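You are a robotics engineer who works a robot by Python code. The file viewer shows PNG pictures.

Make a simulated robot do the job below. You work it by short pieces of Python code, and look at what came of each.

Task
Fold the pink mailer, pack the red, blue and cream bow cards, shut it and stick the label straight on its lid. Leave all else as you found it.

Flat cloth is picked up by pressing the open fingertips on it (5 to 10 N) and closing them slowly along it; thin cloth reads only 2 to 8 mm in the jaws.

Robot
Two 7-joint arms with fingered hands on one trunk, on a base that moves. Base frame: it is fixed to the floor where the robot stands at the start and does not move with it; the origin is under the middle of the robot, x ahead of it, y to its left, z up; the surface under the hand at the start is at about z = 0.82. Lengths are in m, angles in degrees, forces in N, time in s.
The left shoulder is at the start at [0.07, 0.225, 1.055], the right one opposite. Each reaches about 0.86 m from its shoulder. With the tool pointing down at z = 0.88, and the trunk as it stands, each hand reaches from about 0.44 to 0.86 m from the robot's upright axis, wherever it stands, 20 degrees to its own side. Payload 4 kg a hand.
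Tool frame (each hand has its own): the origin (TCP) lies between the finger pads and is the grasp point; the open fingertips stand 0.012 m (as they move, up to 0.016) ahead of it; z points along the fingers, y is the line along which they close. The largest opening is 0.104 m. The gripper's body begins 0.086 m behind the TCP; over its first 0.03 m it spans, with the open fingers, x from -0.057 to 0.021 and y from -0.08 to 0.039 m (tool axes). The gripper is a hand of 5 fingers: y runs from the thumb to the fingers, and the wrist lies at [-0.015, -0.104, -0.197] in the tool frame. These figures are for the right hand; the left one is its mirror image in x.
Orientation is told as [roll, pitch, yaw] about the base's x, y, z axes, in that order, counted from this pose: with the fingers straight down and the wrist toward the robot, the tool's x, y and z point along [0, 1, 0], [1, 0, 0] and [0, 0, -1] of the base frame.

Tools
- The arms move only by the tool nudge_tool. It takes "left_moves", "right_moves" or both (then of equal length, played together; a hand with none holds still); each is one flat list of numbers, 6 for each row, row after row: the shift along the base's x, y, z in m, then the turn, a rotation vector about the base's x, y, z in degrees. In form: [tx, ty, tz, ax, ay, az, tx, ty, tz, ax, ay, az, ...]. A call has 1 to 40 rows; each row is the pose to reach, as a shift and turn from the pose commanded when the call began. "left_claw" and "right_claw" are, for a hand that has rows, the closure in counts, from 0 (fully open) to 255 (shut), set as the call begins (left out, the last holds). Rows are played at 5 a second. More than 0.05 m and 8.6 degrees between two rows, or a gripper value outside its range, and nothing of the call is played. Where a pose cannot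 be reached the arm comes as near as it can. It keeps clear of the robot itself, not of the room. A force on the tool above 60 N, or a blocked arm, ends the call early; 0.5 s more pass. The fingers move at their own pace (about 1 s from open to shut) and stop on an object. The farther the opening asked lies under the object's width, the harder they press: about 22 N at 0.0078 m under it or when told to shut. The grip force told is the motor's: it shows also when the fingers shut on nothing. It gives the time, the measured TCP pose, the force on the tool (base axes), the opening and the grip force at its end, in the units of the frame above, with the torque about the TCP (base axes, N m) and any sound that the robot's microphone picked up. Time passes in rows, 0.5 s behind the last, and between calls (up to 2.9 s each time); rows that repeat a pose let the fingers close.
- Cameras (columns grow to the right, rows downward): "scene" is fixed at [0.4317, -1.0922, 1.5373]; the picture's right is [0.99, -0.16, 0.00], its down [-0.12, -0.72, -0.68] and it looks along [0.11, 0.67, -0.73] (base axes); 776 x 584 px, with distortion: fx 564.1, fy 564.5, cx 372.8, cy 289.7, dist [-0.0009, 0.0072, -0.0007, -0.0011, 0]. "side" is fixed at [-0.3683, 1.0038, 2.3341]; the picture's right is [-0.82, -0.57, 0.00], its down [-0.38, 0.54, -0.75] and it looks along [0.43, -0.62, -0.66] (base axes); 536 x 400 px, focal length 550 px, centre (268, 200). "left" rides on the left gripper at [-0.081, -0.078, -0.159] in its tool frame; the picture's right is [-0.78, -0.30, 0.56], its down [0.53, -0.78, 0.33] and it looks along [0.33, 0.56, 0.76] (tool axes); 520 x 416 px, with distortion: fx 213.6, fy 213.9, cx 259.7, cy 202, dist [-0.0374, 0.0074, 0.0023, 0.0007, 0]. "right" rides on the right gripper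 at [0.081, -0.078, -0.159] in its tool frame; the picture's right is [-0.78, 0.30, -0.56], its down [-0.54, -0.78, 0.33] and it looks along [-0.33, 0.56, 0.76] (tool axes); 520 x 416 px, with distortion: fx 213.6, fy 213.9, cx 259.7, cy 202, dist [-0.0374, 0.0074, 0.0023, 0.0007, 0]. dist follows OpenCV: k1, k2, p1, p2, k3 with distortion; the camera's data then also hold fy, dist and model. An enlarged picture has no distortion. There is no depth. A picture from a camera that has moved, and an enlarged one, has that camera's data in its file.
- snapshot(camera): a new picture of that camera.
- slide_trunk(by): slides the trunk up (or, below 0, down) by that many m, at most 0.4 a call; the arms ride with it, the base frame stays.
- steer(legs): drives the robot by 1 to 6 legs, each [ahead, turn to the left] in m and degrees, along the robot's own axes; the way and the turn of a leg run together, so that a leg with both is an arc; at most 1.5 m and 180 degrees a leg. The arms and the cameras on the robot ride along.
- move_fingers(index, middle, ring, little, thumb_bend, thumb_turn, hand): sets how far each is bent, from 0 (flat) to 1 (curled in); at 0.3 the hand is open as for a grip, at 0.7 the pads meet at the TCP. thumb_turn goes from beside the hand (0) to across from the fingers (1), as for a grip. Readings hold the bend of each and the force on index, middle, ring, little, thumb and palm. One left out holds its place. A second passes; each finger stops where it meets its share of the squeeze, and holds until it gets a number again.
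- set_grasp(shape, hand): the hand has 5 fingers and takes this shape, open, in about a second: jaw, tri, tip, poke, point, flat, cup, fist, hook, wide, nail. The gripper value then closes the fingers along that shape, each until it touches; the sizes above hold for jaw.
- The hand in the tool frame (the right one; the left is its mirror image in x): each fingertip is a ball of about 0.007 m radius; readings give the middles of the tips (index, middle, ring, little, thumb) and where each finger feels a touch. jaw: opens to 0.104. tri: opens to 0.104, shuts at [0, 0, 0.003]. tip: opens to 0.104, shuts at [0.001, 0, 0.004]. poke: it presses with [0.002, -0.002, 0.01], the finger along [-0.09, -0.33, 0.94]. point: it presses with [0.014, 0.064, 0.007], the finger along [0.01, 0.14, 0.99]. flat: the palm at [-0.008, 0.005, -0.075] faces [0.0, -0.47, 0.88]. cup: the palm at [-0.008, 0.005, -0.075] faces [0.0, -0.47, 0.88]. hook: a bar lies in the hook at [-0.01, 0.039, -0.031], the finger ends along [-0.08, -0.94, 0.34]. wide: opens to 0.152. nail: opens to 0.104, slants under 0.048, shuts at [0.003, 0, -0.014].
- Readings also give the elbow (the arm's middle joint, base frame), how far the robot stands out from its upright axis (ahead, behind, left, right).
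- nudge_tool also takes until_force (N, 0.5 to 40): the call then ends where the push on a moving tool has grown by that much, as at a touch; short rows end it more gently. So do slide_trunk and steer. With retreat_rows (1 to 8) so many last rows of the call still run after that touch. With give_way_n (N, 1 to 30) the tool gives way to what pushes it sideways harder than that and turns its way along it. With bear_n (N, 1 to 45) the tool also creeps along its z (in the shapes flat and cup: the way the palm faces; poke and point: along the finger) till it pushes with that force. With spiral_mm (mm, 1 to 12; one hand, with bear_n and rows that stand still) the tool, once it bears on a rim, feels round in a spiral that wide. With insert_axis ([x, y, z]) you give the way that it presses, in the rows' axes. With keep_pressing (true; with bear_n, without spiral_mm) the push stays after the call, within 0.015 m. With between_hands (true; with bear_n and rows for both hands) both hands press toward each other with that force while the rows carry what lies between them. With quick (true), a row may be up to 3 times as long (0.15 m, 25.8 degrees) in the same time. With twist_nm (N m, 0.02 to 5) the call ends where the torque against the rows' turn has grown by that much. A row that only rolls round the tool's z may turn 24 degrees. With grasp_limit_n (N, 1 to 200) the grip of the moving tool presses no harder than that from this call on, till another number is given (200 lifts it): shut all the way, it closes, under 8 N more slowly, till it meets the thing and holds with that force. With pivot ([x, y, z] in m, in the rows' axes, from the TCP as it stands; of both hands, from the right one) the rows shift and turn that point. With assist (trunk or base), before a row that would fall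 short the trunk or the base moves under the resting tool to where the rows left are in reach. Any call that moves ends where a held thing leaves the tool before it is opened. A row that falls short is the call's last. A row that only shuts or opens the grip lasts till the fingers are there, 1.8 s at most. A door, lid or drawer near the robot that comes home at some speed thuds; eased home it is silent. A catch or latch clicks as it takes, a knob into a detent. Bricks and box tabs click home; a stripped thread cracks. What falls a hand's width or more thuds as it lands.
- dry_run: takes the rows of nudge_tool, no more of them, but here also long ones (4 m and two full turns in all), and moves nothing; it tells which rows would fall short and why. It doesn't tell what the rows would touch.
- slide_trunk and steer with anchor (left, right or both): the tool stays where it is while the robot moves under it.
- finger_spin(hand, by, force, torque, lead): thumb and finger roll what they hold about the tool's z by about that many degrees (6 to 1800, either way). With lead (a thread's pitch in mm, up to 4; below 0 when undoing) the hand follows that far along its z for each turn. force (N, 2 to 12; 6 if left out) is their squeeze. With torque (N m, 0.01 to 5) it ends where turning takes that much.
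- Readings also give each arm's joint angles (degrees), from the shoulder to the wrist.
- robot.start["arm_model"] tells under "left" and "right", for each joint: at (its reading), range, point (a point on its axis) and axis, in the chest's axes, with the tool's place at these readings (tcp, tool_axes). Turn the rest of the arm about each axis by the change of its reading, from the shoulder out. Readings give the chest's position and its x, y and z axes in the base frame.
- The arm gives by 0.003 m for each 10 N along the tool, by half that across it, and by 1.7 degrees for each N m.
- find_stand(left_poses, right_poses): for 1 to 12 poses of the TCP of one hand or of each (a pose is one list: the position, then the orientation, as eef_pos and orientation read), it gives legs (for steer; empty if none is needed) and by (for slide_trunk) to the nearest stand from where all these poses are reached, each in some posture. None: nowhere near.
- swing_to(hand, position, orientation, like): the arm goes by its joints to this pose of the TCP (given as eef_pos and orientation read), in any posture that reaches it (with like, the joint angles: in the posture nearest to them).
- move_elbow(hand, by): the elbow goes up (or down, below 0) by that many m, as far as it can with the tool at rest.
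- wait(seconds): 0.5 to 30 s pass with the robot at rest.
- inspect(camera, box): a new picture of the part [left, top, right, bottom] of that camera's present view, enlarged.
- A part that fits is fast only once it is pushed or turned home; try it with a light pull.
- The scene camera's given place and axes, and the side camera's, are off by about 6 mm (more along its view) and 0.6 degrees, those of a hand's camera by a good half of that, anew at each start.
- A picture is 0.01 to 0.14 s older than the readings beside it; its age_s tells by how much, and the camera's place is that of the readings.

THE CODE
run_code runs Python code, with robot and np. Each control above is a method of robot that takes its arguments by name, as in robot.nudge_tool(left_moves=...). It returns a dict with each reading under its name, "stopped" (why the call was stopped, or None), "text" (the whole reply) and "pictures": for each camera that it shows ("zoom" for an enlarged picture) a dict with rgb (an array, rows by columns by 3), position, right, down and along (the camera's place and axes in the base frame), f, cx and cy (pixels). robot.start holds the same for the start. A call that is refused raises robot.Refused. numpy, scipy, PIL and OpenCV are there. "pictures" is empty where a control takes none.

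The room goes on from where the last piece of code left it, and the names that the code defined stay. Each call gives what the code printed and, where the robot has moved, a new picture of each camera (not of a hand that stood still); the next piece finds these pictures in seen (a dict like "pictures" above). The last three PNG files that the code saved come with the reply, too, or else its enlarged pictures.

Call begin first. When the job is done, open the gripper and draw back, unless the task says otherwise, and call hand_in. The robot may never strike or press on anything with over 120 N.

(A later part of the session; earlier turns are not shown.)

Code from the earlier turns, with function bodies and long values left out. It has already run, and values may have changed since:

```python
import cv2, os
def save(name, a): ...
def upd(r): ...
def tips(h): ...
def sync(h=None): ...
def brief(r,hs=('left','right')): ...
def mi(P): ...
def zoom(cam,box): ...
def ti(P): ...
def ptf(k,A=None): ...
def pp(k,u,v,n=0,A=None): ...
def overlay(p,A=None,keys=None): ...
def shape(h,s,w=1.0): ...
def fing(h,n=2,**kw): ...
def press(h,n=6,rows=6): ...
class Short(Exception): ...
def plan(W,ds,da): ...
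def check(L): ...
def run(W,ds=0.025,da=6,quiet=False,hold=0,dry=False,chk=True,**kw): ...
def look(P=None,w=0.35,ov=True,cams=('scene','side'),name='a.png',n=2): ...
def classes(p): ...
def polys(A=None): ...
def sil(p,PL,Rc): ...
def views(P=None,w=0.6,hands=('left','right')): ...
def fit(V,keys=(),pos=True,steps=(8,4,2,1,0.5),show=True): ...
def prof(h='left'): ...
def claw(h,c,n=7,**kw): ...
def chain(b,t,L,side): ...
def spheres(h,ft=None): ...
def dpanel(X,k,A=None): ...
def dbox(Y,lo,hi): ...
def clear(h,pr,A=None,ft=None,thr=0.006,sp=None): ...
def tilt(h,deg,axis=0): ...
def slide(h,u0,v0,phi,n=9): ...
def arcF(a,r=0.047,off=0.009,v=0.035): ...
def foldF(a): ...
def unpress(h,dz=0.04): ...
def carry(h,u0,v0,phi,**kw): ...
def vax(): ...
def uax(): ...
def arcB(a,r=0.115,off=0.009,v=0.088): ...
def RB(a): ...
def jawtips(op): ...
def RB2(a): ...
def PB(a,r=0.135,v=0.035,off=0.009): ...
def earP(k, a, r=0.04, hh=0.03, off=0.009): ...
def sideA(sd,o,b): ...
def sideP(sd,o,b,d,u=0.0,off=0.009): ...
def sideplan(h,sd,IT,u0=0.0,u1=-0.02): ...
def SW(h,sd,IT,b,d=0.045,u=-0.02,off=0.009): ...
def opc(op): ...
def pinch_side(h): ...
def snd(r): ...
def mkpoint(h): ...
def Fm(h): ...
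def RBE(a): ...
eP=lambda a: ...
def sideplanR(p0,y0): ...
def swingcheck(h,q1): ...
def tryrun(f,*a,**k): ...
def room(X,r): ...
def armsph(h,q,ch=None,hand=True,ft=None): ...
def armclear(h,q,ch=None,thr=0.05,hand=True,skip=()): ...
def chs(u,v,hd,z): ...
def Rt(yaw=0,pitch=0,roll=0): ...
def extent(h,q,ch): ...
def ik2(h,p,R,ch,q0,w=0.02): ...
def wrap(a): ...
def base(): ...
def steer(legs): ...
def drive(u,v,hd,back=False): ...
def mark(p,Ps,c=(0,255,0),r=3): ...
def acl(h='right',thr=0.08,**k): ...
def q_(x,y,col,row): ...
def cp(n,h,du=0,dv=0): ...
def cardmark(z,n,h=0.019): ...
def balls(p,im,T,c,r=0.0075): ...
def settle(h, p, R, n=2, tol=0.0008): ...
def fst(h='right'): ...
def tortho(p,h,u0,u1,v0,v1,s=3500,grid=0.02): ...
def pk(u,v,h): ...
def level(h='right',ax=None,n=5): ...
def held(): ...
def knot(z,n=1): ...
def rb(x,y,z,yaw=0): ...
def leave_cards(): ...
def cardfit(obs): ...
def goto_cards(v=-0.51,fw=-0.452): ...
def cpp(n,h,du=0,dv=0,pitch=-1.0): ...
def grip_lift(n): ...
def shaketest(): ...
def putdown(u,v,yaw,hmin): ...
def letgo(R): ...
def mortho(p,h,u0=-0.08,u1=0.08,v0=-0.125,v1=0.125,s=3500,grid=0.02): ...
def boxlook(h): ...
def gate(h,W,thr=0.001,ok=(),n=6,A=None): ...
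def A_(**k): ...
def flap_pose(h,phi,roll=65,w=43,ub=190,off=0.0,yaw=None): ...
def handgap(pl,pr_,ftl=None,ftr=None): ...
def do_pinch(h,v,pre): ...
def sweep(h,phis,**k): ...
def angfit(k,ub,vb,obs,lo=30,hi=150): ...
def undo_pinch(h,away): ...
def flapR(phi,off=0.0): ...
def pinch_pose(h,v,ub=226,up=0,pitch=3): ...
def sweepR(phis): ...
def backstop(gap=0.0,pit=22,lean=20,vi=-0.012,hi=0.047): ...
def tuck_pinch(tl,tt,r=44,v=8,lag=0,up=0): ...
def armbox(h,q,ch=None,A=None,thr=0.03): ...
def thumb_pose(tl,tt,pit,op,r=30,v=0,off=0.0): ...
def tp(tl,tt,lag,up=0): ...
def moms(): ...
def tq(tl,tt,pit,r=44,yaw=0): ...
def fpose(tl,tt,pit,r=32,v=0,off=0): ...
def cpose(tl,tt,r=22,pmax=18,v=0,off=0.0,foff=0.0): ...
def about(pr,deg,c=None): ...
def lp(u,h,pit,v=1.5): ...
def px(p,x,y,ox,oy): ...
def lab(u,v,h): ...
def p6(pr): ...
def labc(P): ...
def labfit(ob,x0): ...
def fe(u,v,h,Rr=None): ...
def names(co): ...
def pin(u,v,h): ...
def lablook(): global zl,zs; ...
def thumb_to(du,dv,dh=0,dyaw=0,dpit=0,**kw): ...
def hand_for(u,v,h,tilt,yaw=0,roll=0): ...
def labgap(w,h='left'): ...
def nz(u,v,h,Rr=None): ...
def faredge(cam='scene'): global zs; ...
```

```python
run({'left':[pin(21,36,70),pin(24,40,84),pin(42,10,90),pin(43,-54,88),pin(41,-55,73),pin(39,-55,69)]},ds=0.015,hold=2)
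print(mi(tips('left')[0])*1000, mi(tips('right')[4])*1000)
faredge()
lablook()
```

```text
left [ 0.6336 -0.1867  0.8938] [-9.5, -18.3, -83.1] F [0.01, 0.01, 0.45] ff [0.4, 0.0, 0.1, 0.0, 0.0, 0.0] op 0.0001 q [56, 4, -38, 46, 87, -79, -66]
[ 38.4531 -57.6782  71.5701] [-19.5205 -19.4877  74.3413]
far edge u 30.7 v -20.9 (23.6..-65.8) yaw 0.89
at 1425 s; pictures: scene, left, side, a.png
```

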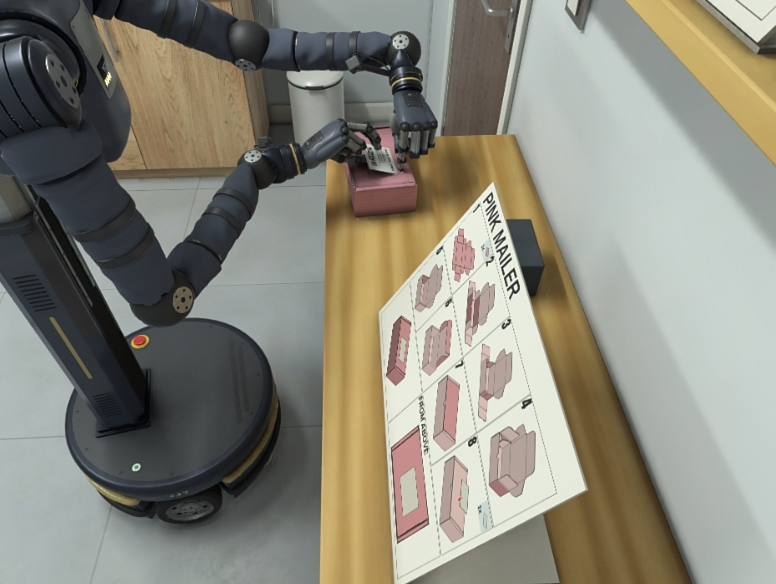

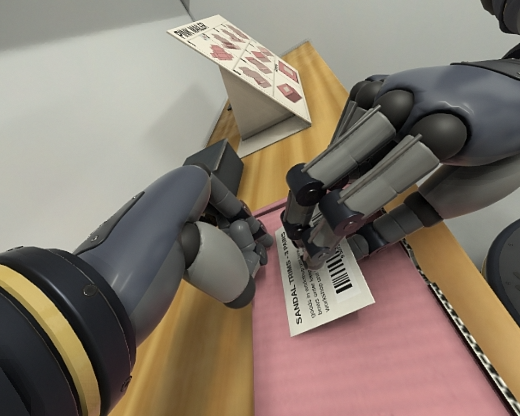

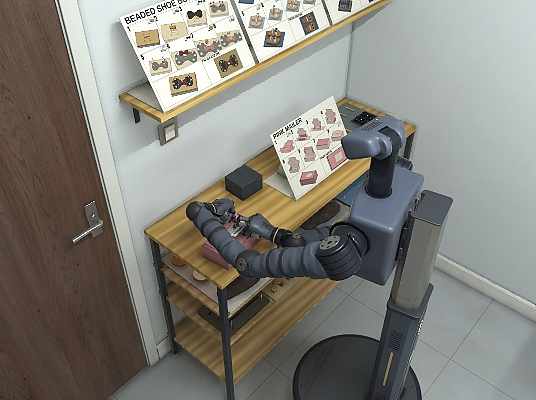

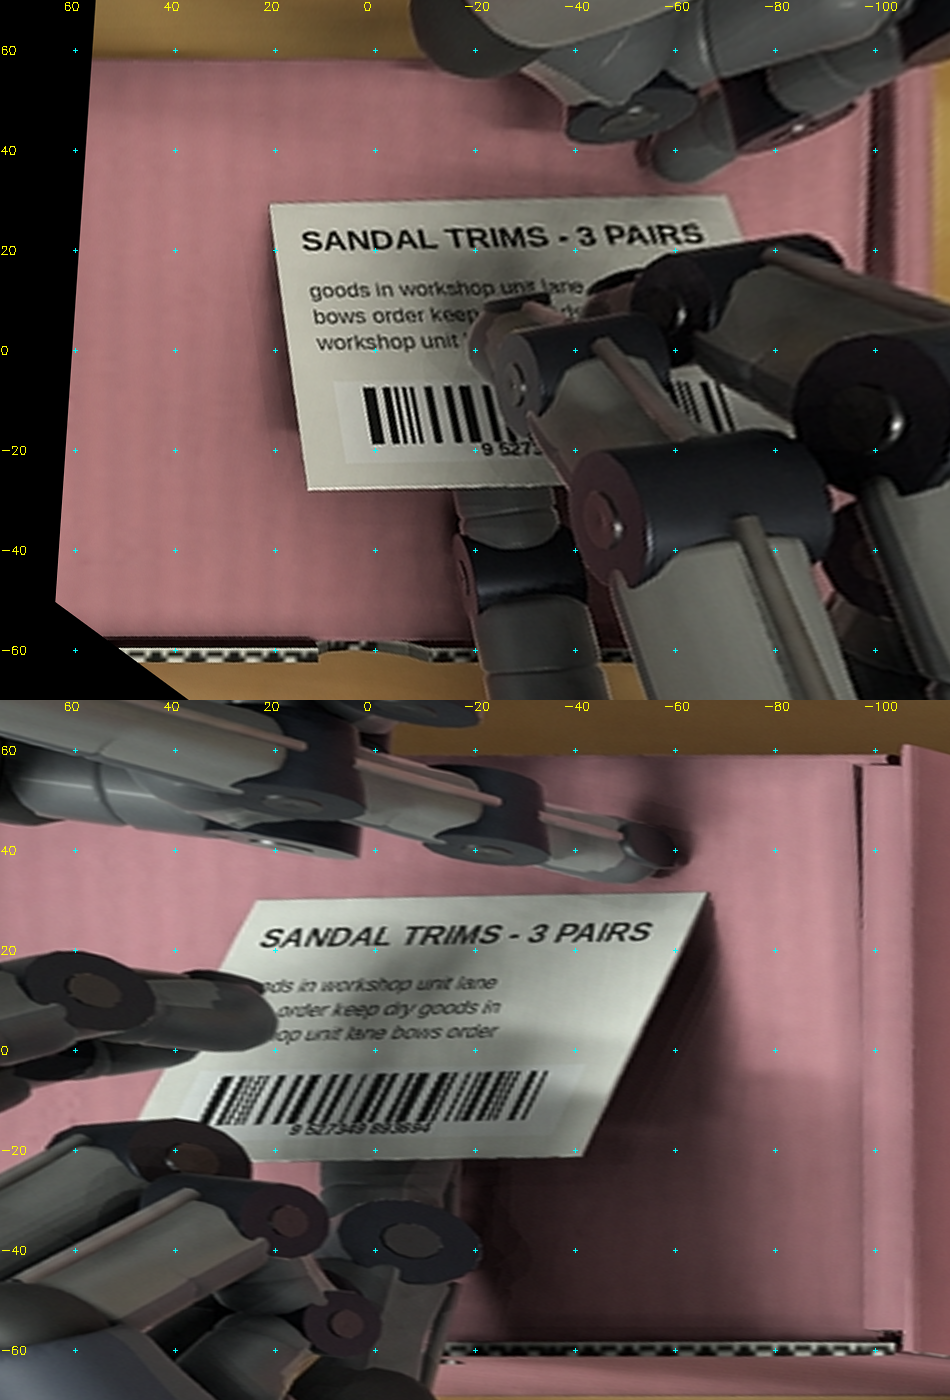

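```python
run({'right':[thumb_to(-26,0,0)]},ds=0.009,hold=2)
print(mi(tips('left')[0])*1000, mi(tips('right')[4])*1000)
lablook(); faredge()
```

```text
right [ 0.5483 -0.1473  0.9051] [-13.4, -57.5, 20.5] F [-0.04, -0.09, 0.32] ff [0.0, 0.1, 0.0, 0.0, 0.0, 0.1] op 0.0162 q [8, 12, -55, 105, -75, -52, 74]
[ 39.4895 -57.8266  71.5146] [-45.62   -19.2966  74.3413]
far edge u 33.4 v -21.3 (23.2..-66.6) yaw -0.57
at 1427 s; pictures: scene, right, side, a.png
```

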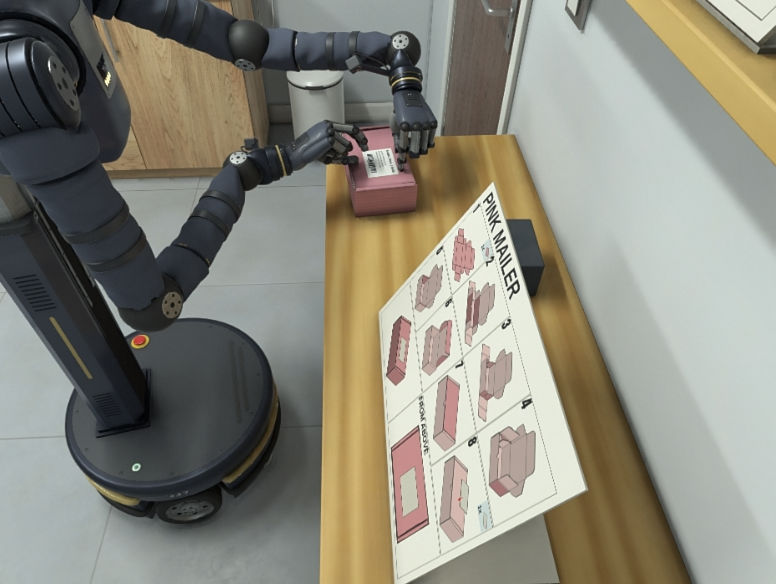

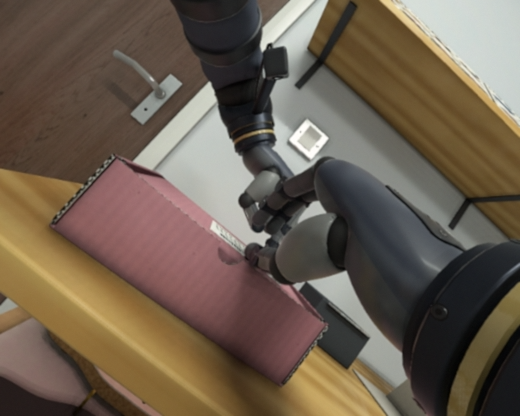

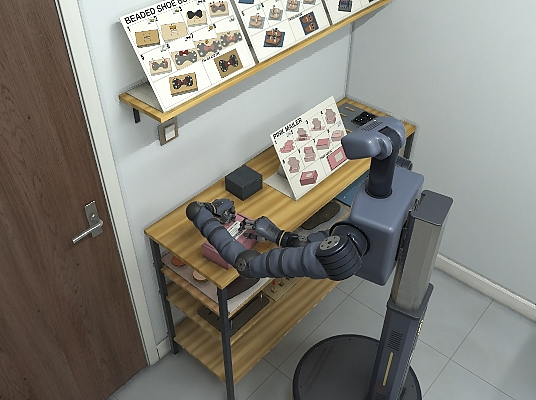

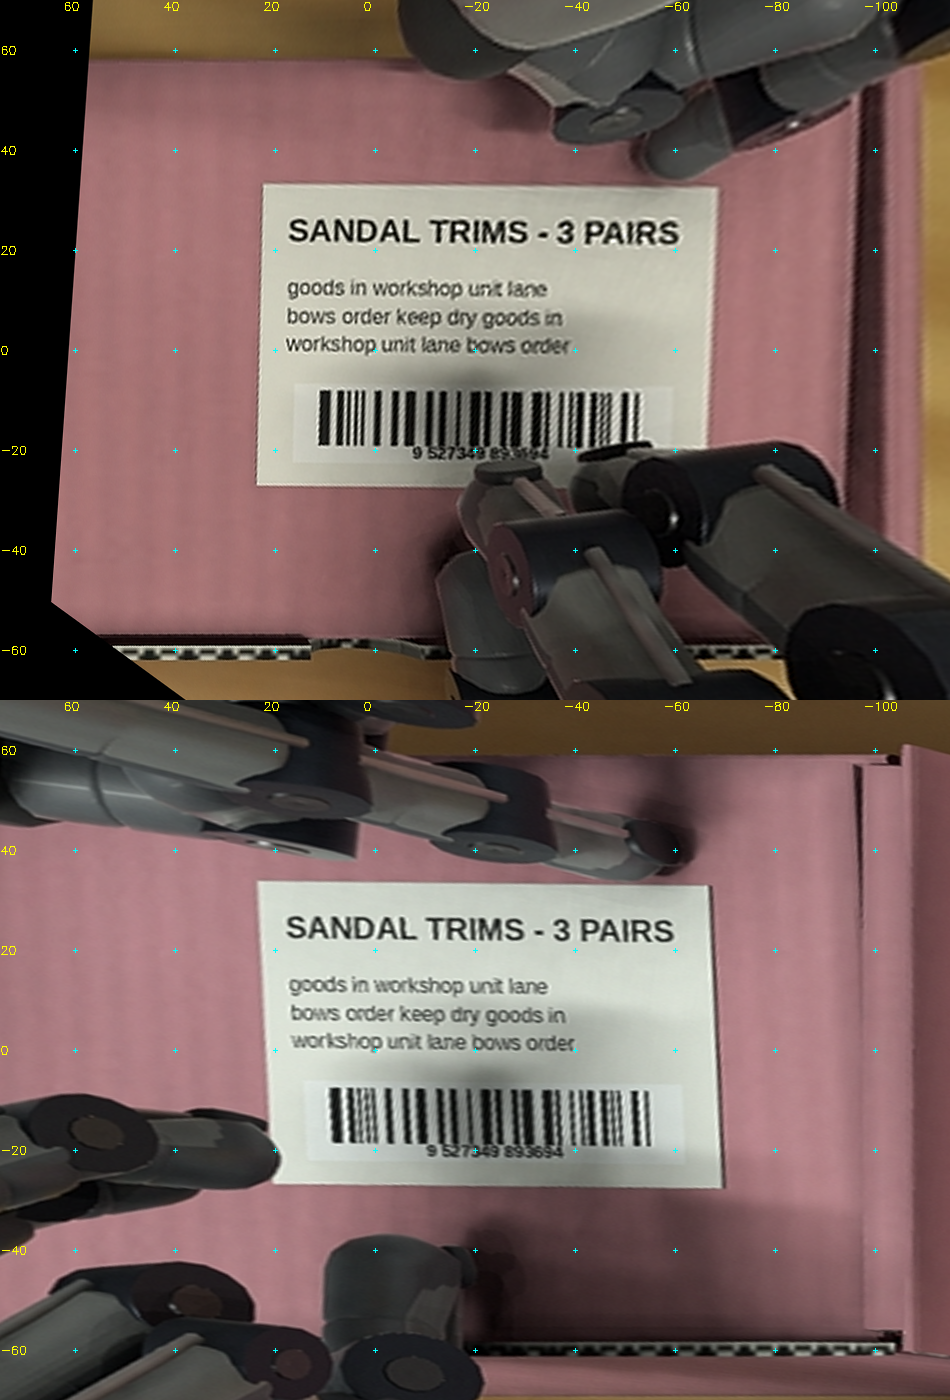

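```python
run({'right':[thumb_to(-25,0,15),thumb_to(-70,-10,40)]},ds=0.015,hold=1)
z=zoom('scene',[370,410,510,555])
save('b.png',z['rgb'])
print(z['rgb'].shape)
```

```text
right [ 0.4795 -0.1592  0.945 ] [-13.4, -57.5, 20.5] F [-0.4, 0.4, 0.0] ff [0.0, 0.0, 0.0, 0.0, 0.1, 0.0] op 0.0162 q [1, 14, -59, 120, -76, -58, 65]
(584, 776, 3)
at 1429 s; pictures: scene, right, side, b.png
```

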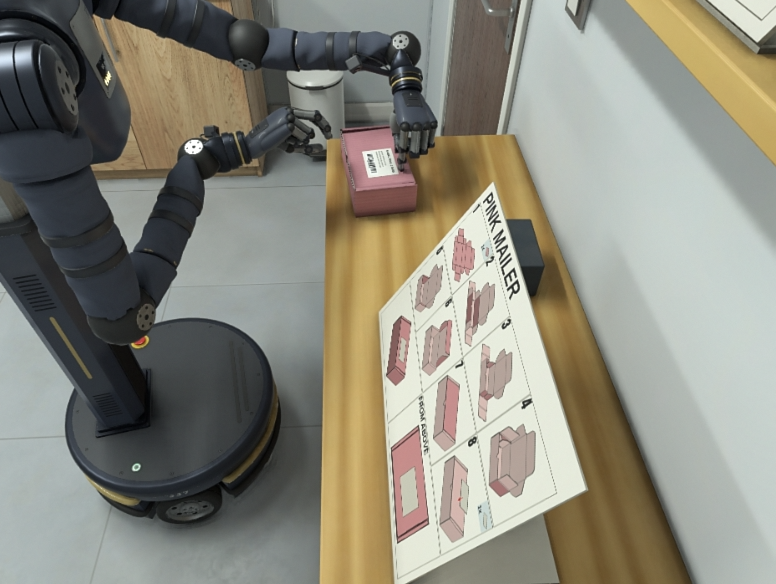

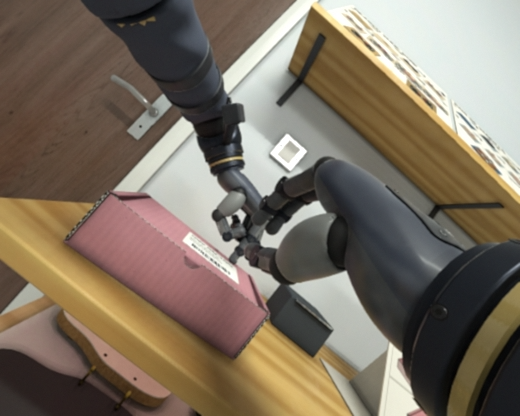

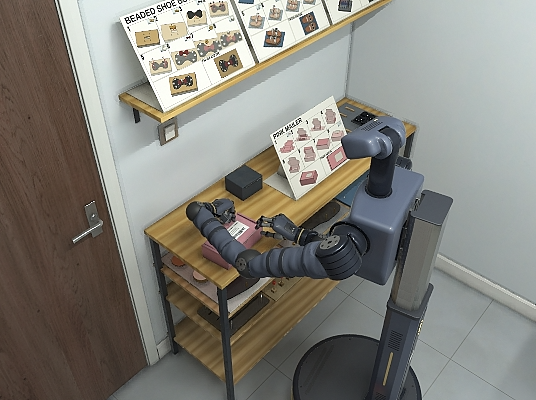

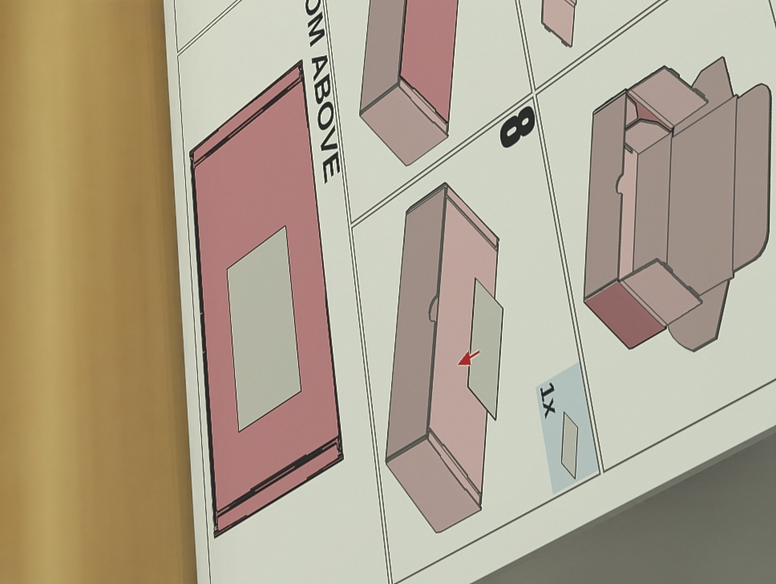

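```python
src=np.float32([[302,61],[342,459],[215,537],[191,153]])  # far-left, far-right, near-right, near-left
W_,H_=212.,122.
dst=np.float32([[0,0],[W_,0],[W_,H_],[0,H_]])
Hm=cv2.getPerspectiveTransform(src,dst)
L=cv2.perspectiveTransform(np.float32([[[286,226],[301,390],[239,432],[227,269]]]),Hm)[0]
print(L, L.mean(0)-[W_/2,H_/2])
Hm2=cv2.getPerspectiveTransform(src,dst*4+40)
save('b.png',cv2.warpPerspective(z['rgb'],Hm2,(int(W_*4+80),int(H_*4+80))))
```

```text
[[ 81.7968  30.2763]
 [168.3562  30.1241]
 [168.8224  91.548 ]
 [ 81.0924  91.9226]] [19.0169 -0.0323]
at 1429 s; pictures: b.png
```

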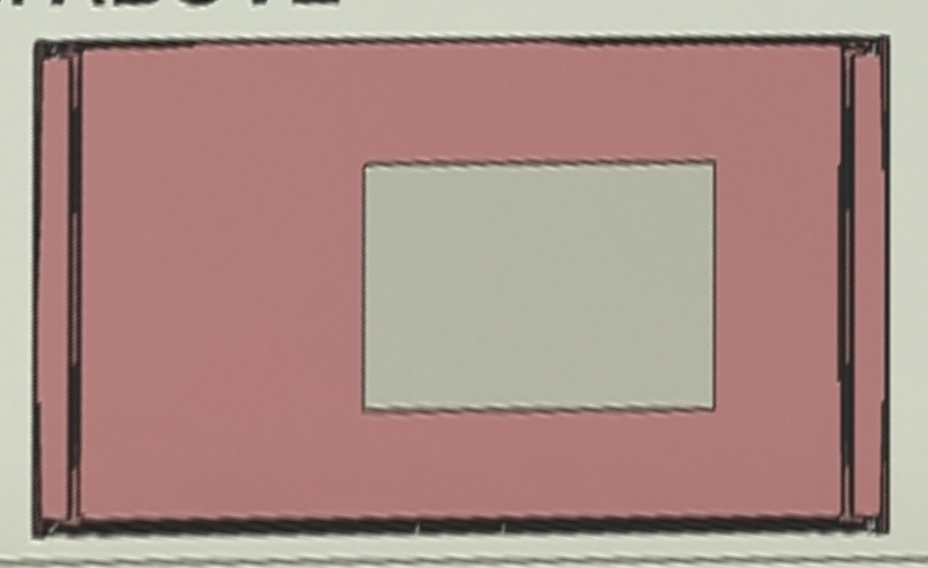

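```python
run({'left':[pin(42,-55,76),pin(42,-21,76),pin(40,-21,68.5)]},ds=0.01,hold=2)
print(mi(tips('left')[0])*1000)
run({'left':[pin(32,-21,68.5)]},ds=0.001,hold=2)
print(mi(tips('left')[0])*1000)
lablook(); faredge()
```

```text
left [ 0.6351 -0.1506  0.8941] [-9.4, -18.3, -83.1] F [0.62, 0.08, 1.34] ff [1.8, 0.0, 0.0, 0.0, 0.0, 0.0] op 0.0001 q [56, 7, -36, 47, 88, -82, -68]
[ 41.7142 -21.0979  72.1151]
  left [ 0.6262 -0.1518  0.8934] [-9.4, -18.3, -83.1] F [0.99, -0.38, 2.85] ff [2.7, 0.0, 0.0, 0.0, 0.0, 0.0] op 0.0001 q [54, 8, -36, 51, 88, -82, -67]
[ 32.4539 -23.1775  71.3536]
far edge u 29.1 v -21.7 (22.8..-67.2) yaw -0.88
at 1432 s; pictures: scene, left, side, a.png
```

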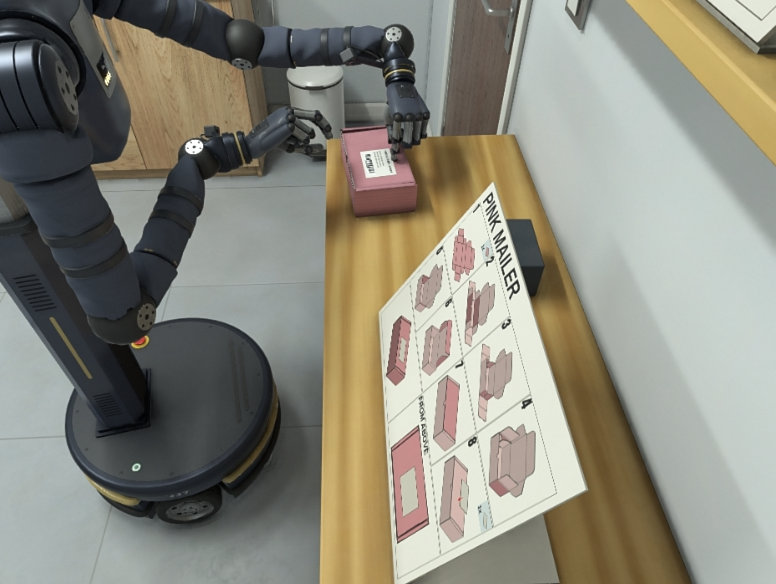

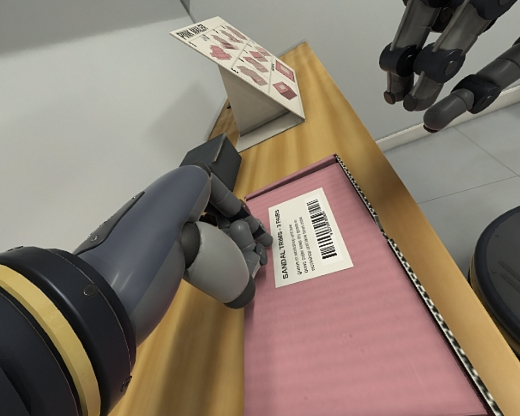

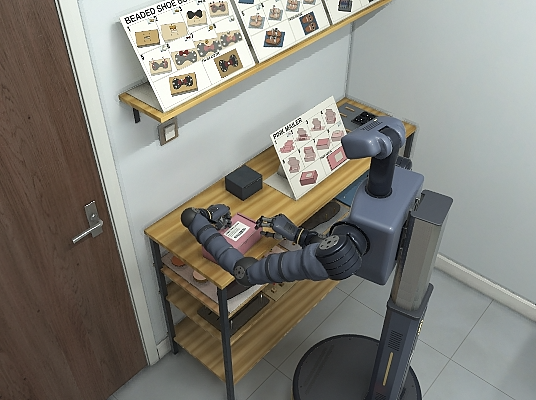

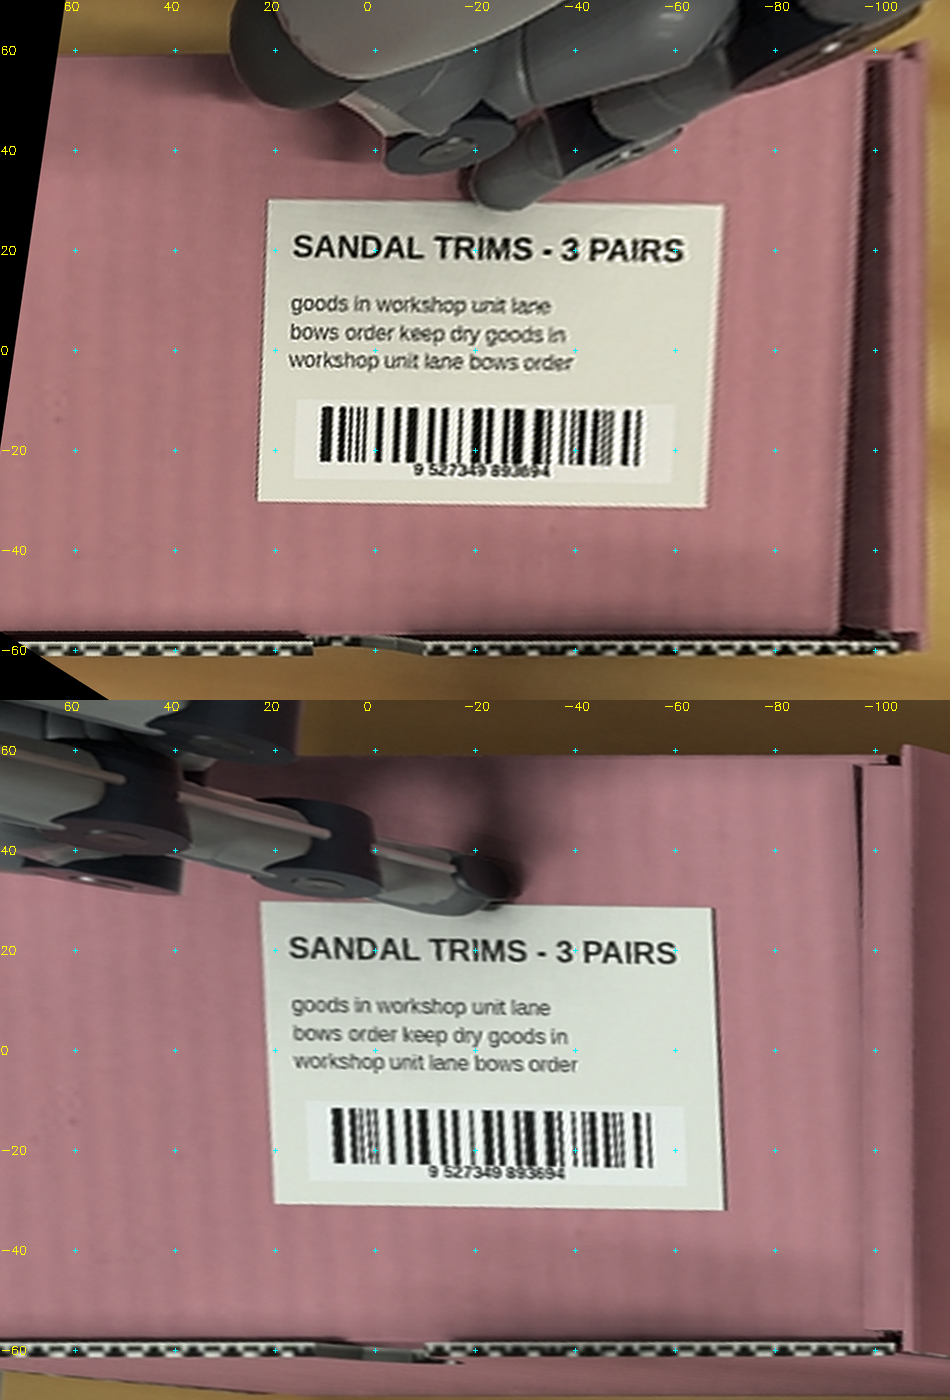

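```python
run({'left':[pin(35,-21,70),pin(36,-21,80),pin(7,-76,80),pin(7,-76,72),pin(7,-75,68)]},ds=0.01,hold=2)
t=mi(tips('left')[0])*1000; print(t)
off=t-np.array([7,-75,68])
run({'left':[pin(7,-67.8-off[1],68)]},ds=0.001,hold=2)
print(mi(tips('left')[0])*1000)
lablook(); faredge()
```

```text
left [ 0.6016 -0.2044  0.893 ] [-9.5, -18.3, -83.1] F [-0.48, -0.1, 0.49] ff [1.0, 0.1, 0.0, 0.0, 0.0, 0.0] op 0.0001 q [51, 7, -40, 59, 86, -77, -59]
[  7.6662 -75.6905  70.9578]
  left [ 0.6002 -0.1978  0.8929] [-9.4, -18.1, -83.0] F [0.01, -0.05, 1.08] ff [0.3, 0.0, 0.1, 0.0, 0.0, 0.0] op 0.0001 q [51, 7, -40, 60, 86, -78, -59]
[  6.2952 -69.0835  70.8494]
far edge u 6.2 v -18.3 (26.2..-47.6) yaw -3.25
at 1438 s; pictures: scene, left, side, a.png
```

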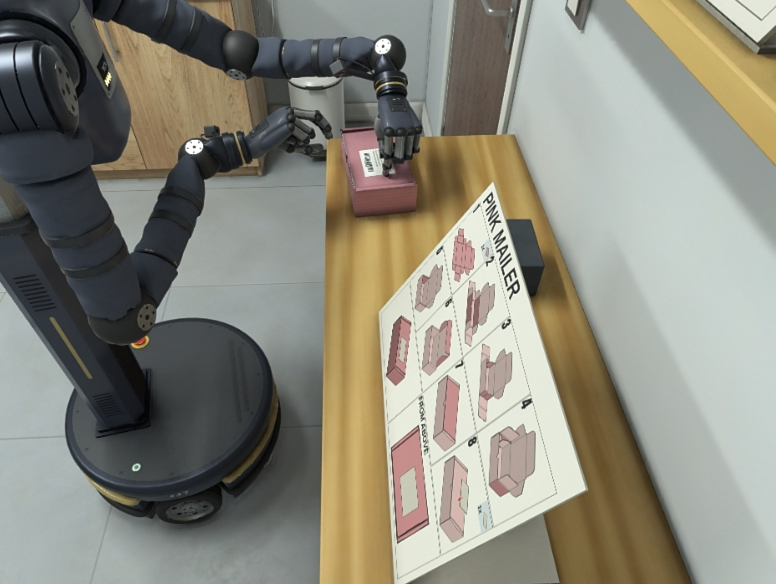

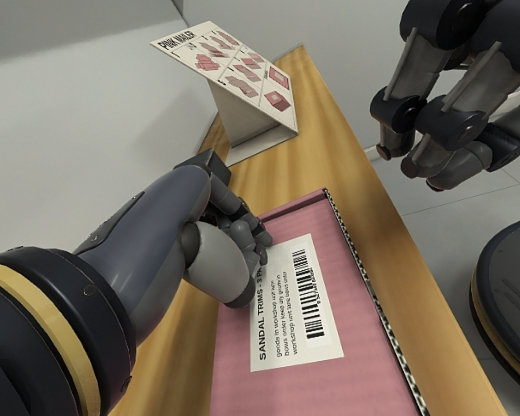

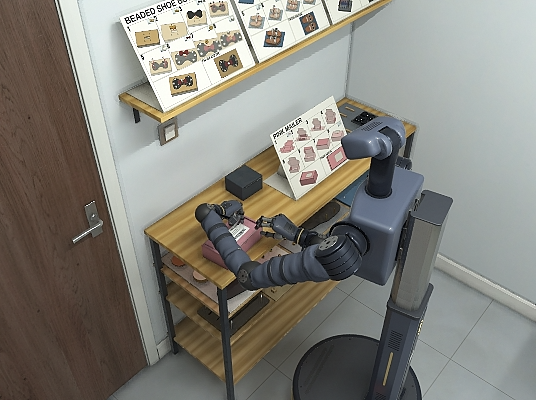

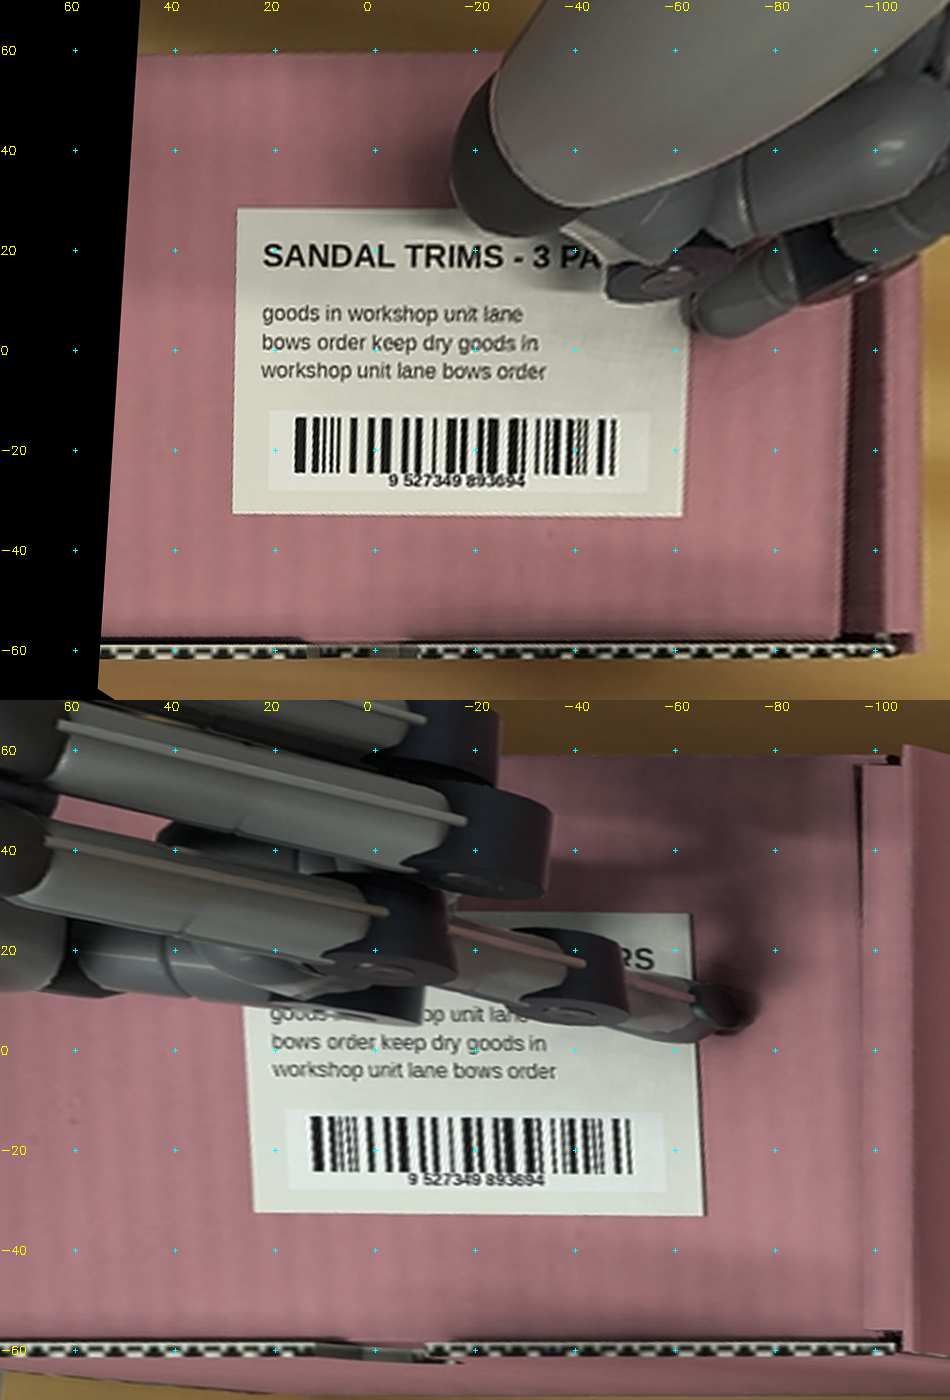

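```python
run({'left':[pin(7,-70,70),pin(6,-70,82),pin(-2.5,-17.5,82),pin(-2.5,-17.5,71)]},ds=0.008,hold=2)
print(mi(tips('left')[0])*1000)
for N in (3,6,8):
    r=press('left',N,rows=8); print(N, mi(tips('left')[0])*1000)
r=upd(robot.wait(seconds=1.5)); brief(r,['left'])
lablook()
```

```text
left [ 0.5923 -0.1474  0.8964] [-9.4, -18.1, -83.0] F [-0.06, 0.04, -0.06] ff [0.1, 0.1, 0.0, 0.0, 0.0, 0.0] op 0.0001 q [48, 13, -37, 65, 88, -81, -60]
[ -1.4977 -18.2167  74.1003]
  left [ 0.5924 -0.1465  0.8933] [-9.4, -18.4, -83.0] F [0.2, -0.02, 1.97] ff [2.1, 0.0, 0.1, 0.1, 0.0, 0.0] op 0.0001 q [48, 13, -37, 64, 88, -81, -60]
3 [ -1.8124 -17.421   70.879 ]
  left [ 0.592  -0.1467  0.8931] [-9.4, -18.4, -83.0] F [-0.64, 1.09, 5.38] ff [5.8, 0.0, 0.1, 0.0, 0.0, 0.0] op 0.0001 q [48, 13, -37, 64, 88, -81, -60]
6 [ -1.7951 -17.6547  70.7422]
  left [ 0.5919 -0.1463  0.8931] [-9.3, -18.5, -83.0] F [-0.64, 1.98, 7.85] ff [8.4, 0.1, 0.1, 0.0, 0.0, 0.0] op 0.0001 q [48, 13, -37, 64, 88, -81, -61]
8 [ -2.0566 -18.0637  70.618 ]
  left [ 0.5919 -0.1464  0.8931] [-9.3, -18.5, -83.0] F [-0.54, 2.15, 8.61] ff [8.4, 0.0, 0.0, 0.0, 0.1, 0.1] op 0.0001 q [48, 13, -37, 64, 88, -81, -61]
at 1448 s; pictures: scene, left, side, a.png
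```

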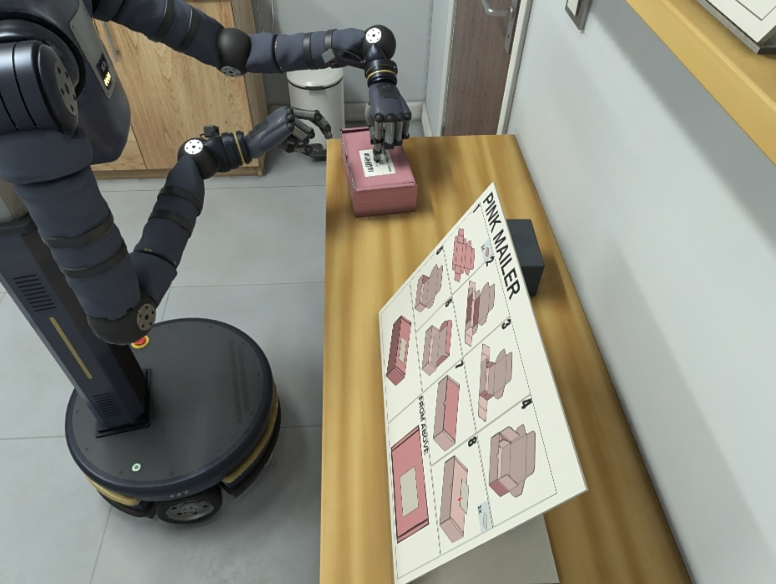

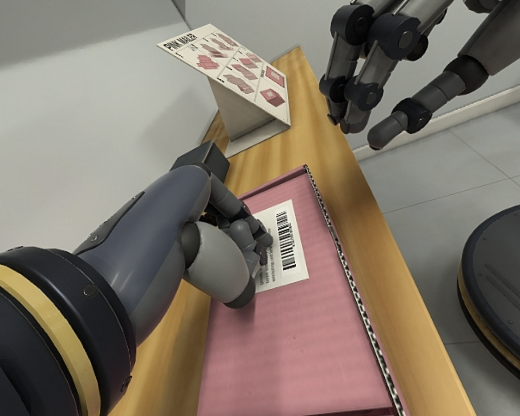

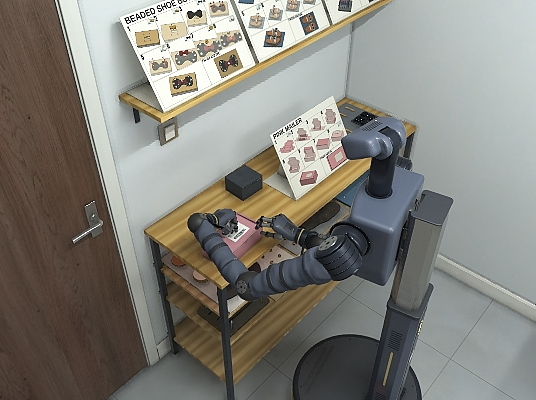

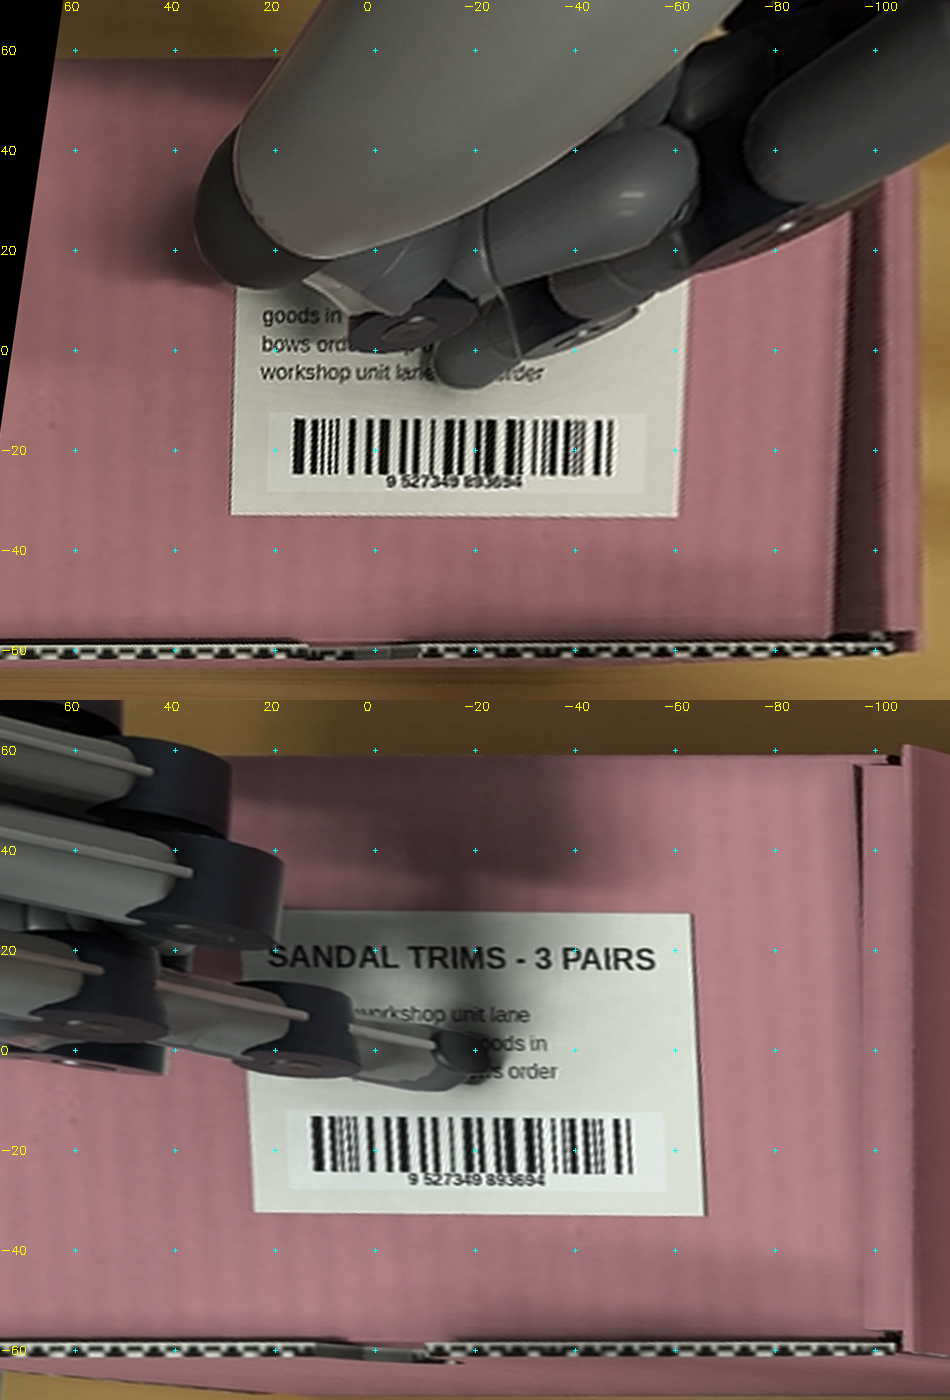

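```python
unpress('left',0.015)
spots=[(-2.5,14),(18,16),(-22,16),(-22,-18),(18,-18),(18,-52),(-22,-52),(-2.5,-50)]
for (u,v) in spots:
    run({'left':[pin(u,v,85),pin(u,v,70)]},ds=0.012,hold=1,quiet=True)
    r=upd(robot.nudge_tool(left_moves=[0.]*6*12,bear_n=7,keep_pressing=True)); sync('left')
    print((u,v),(mi(tips('left')[0])*1000).round(1),r.get('left_mean force',r['left_wrist_force']),r['left_finger forces'][0],r['stopped'],[l for l in r['text'].split('\n') if 'sound' in l.lower() or 'click' in l.lower()])
    unpress('left',0.015)
run({'left':[pin(45,30,110)]},ds=0.015,hold=1)
lablook(); faredge()
```

```text
off left 0.0033 0.3
(-2.5, 14) [-1.3  9.7 70.5] [0.02, 0.14, 6.4] 7.7 None []
(18, 16) [18.3 14.5 72. ] [-0.73, 0.47, 6.62] 7.2 None []
(-22, 16) [-22.3  13.4  68.9] [-0.36, 0.92, 6.1] 7.3 None []
(-22, -18) [-22.6 -18.9  71.4] [-0.46, 0.8, 5.98] 6.9 None []
(18, -18) [ 17.7 -19.2  71.9] [-0.97, 0.09, 6.44] 7.9 None []
(18, -52) [ 16.9 -53.4  71.2] [1.32, 0.45, 6.18] 6.7 None []
(-22, -52) [-22.2 -53.5  68.8] [-0.64, 1.13, 6.03] 7.7 None []
(-2.5, -50) [ -2.7 -52.2  70.2] [0.6, 0.28, 6.13] 7.7 None []
  off left 0.003 0.5
  left [ 0.6363 -0.1003  0.9335] [-9.9, -18.2, -82.4] F [-0.4, -0.3, -0.7] ff [0.1, 0.0, 0.1, 0.0, 0.0, 0.0] op 0.0001 q [57, 11, -31, 50, 87, -89, -66]
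far edge u 27.7 v -17.5 (27.0..-62.8) yaw -0.47
at 1494 s; pictures: scene, left, side, a.png
```

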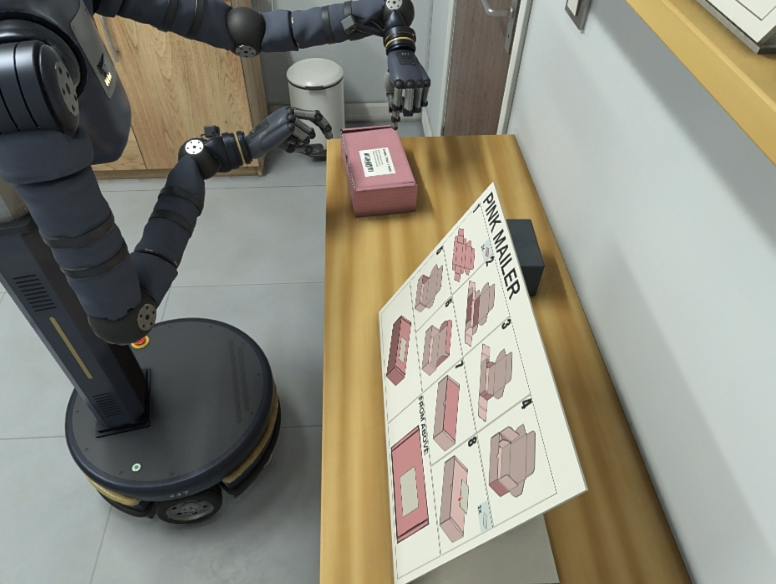

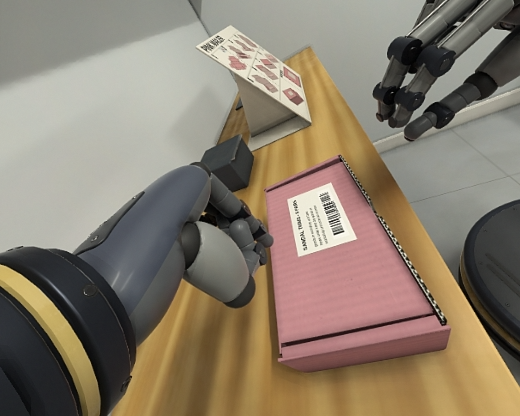

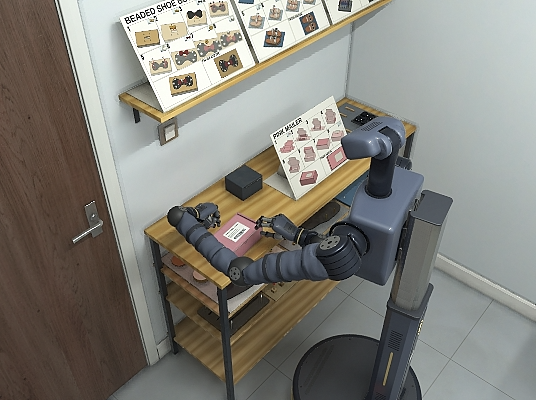

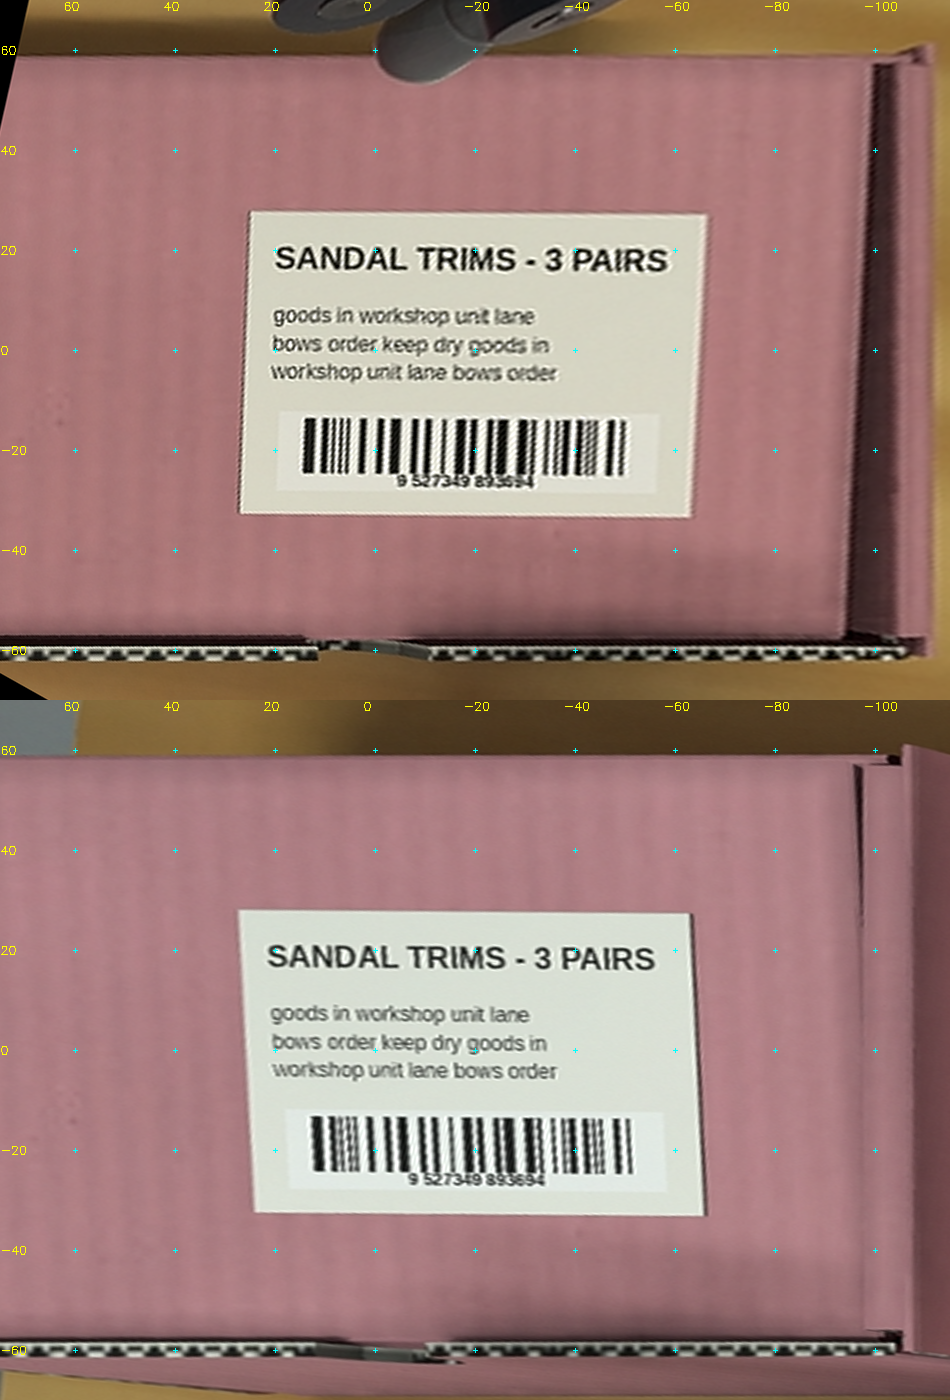

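```python
run({'left':[pin(-1,38,85),pin(-1,37,72),pin(-1,37,68)]},ds=0.012,hold=2)
t=mi(tips('left')[0])*1000; print(t)
off=t-np.array([-1,37,68])
for v in (32,29,26,23):
    r=run({'left':[pin(-1,v-off[1],68)]},ds=0.001,hold=2,quiet=True)
    print(v,(mi(tips('left')[0])*1000).round(1),r.get('left_mean force'),r['left_finger forces'][0]); faredge()
lablook()
```

```text
left [ 0.5934 -0.094   0.8922] [-9.2, -18.3, -83.0] F [-0.84, 0.21, 3.93] ff [4.6, 0.0, 0.0, 0.0, 0.1, 0.0] op 0.0001 q [47, 16, -30, 63, 87, -87, -65]
[-0.2465 35.5465 69.769 ]
32 [-1.5 35.  70.7] [0.51, 1.09, 2.79] 2.7
far edge u 27.6 v -17.7 (26.8..-62.8) yaw -0.44
29 [ 0.8 29.6 71.1] [-0.54, 1.12, 2.75] 3.0
far edge u 27.7 v -21.9 (22.6..-63.0) yaw -0.43
26 [-0.9 24.8 71.6] [0.27, 1.81, 3.02] 2.3
far edge u 28.0 v -27.1 (17.4..-67.6) yaw -0.61
  off left 0.003 0.5
23 [ 3.  21.5 71.9] [-0.18, 0.79, 3.93] 4.0
far edge u 28.0 v -32.9 (11.6..-67.6) yaw -0.60
at 1502 s; pictures: scene, left, side, a.png
```

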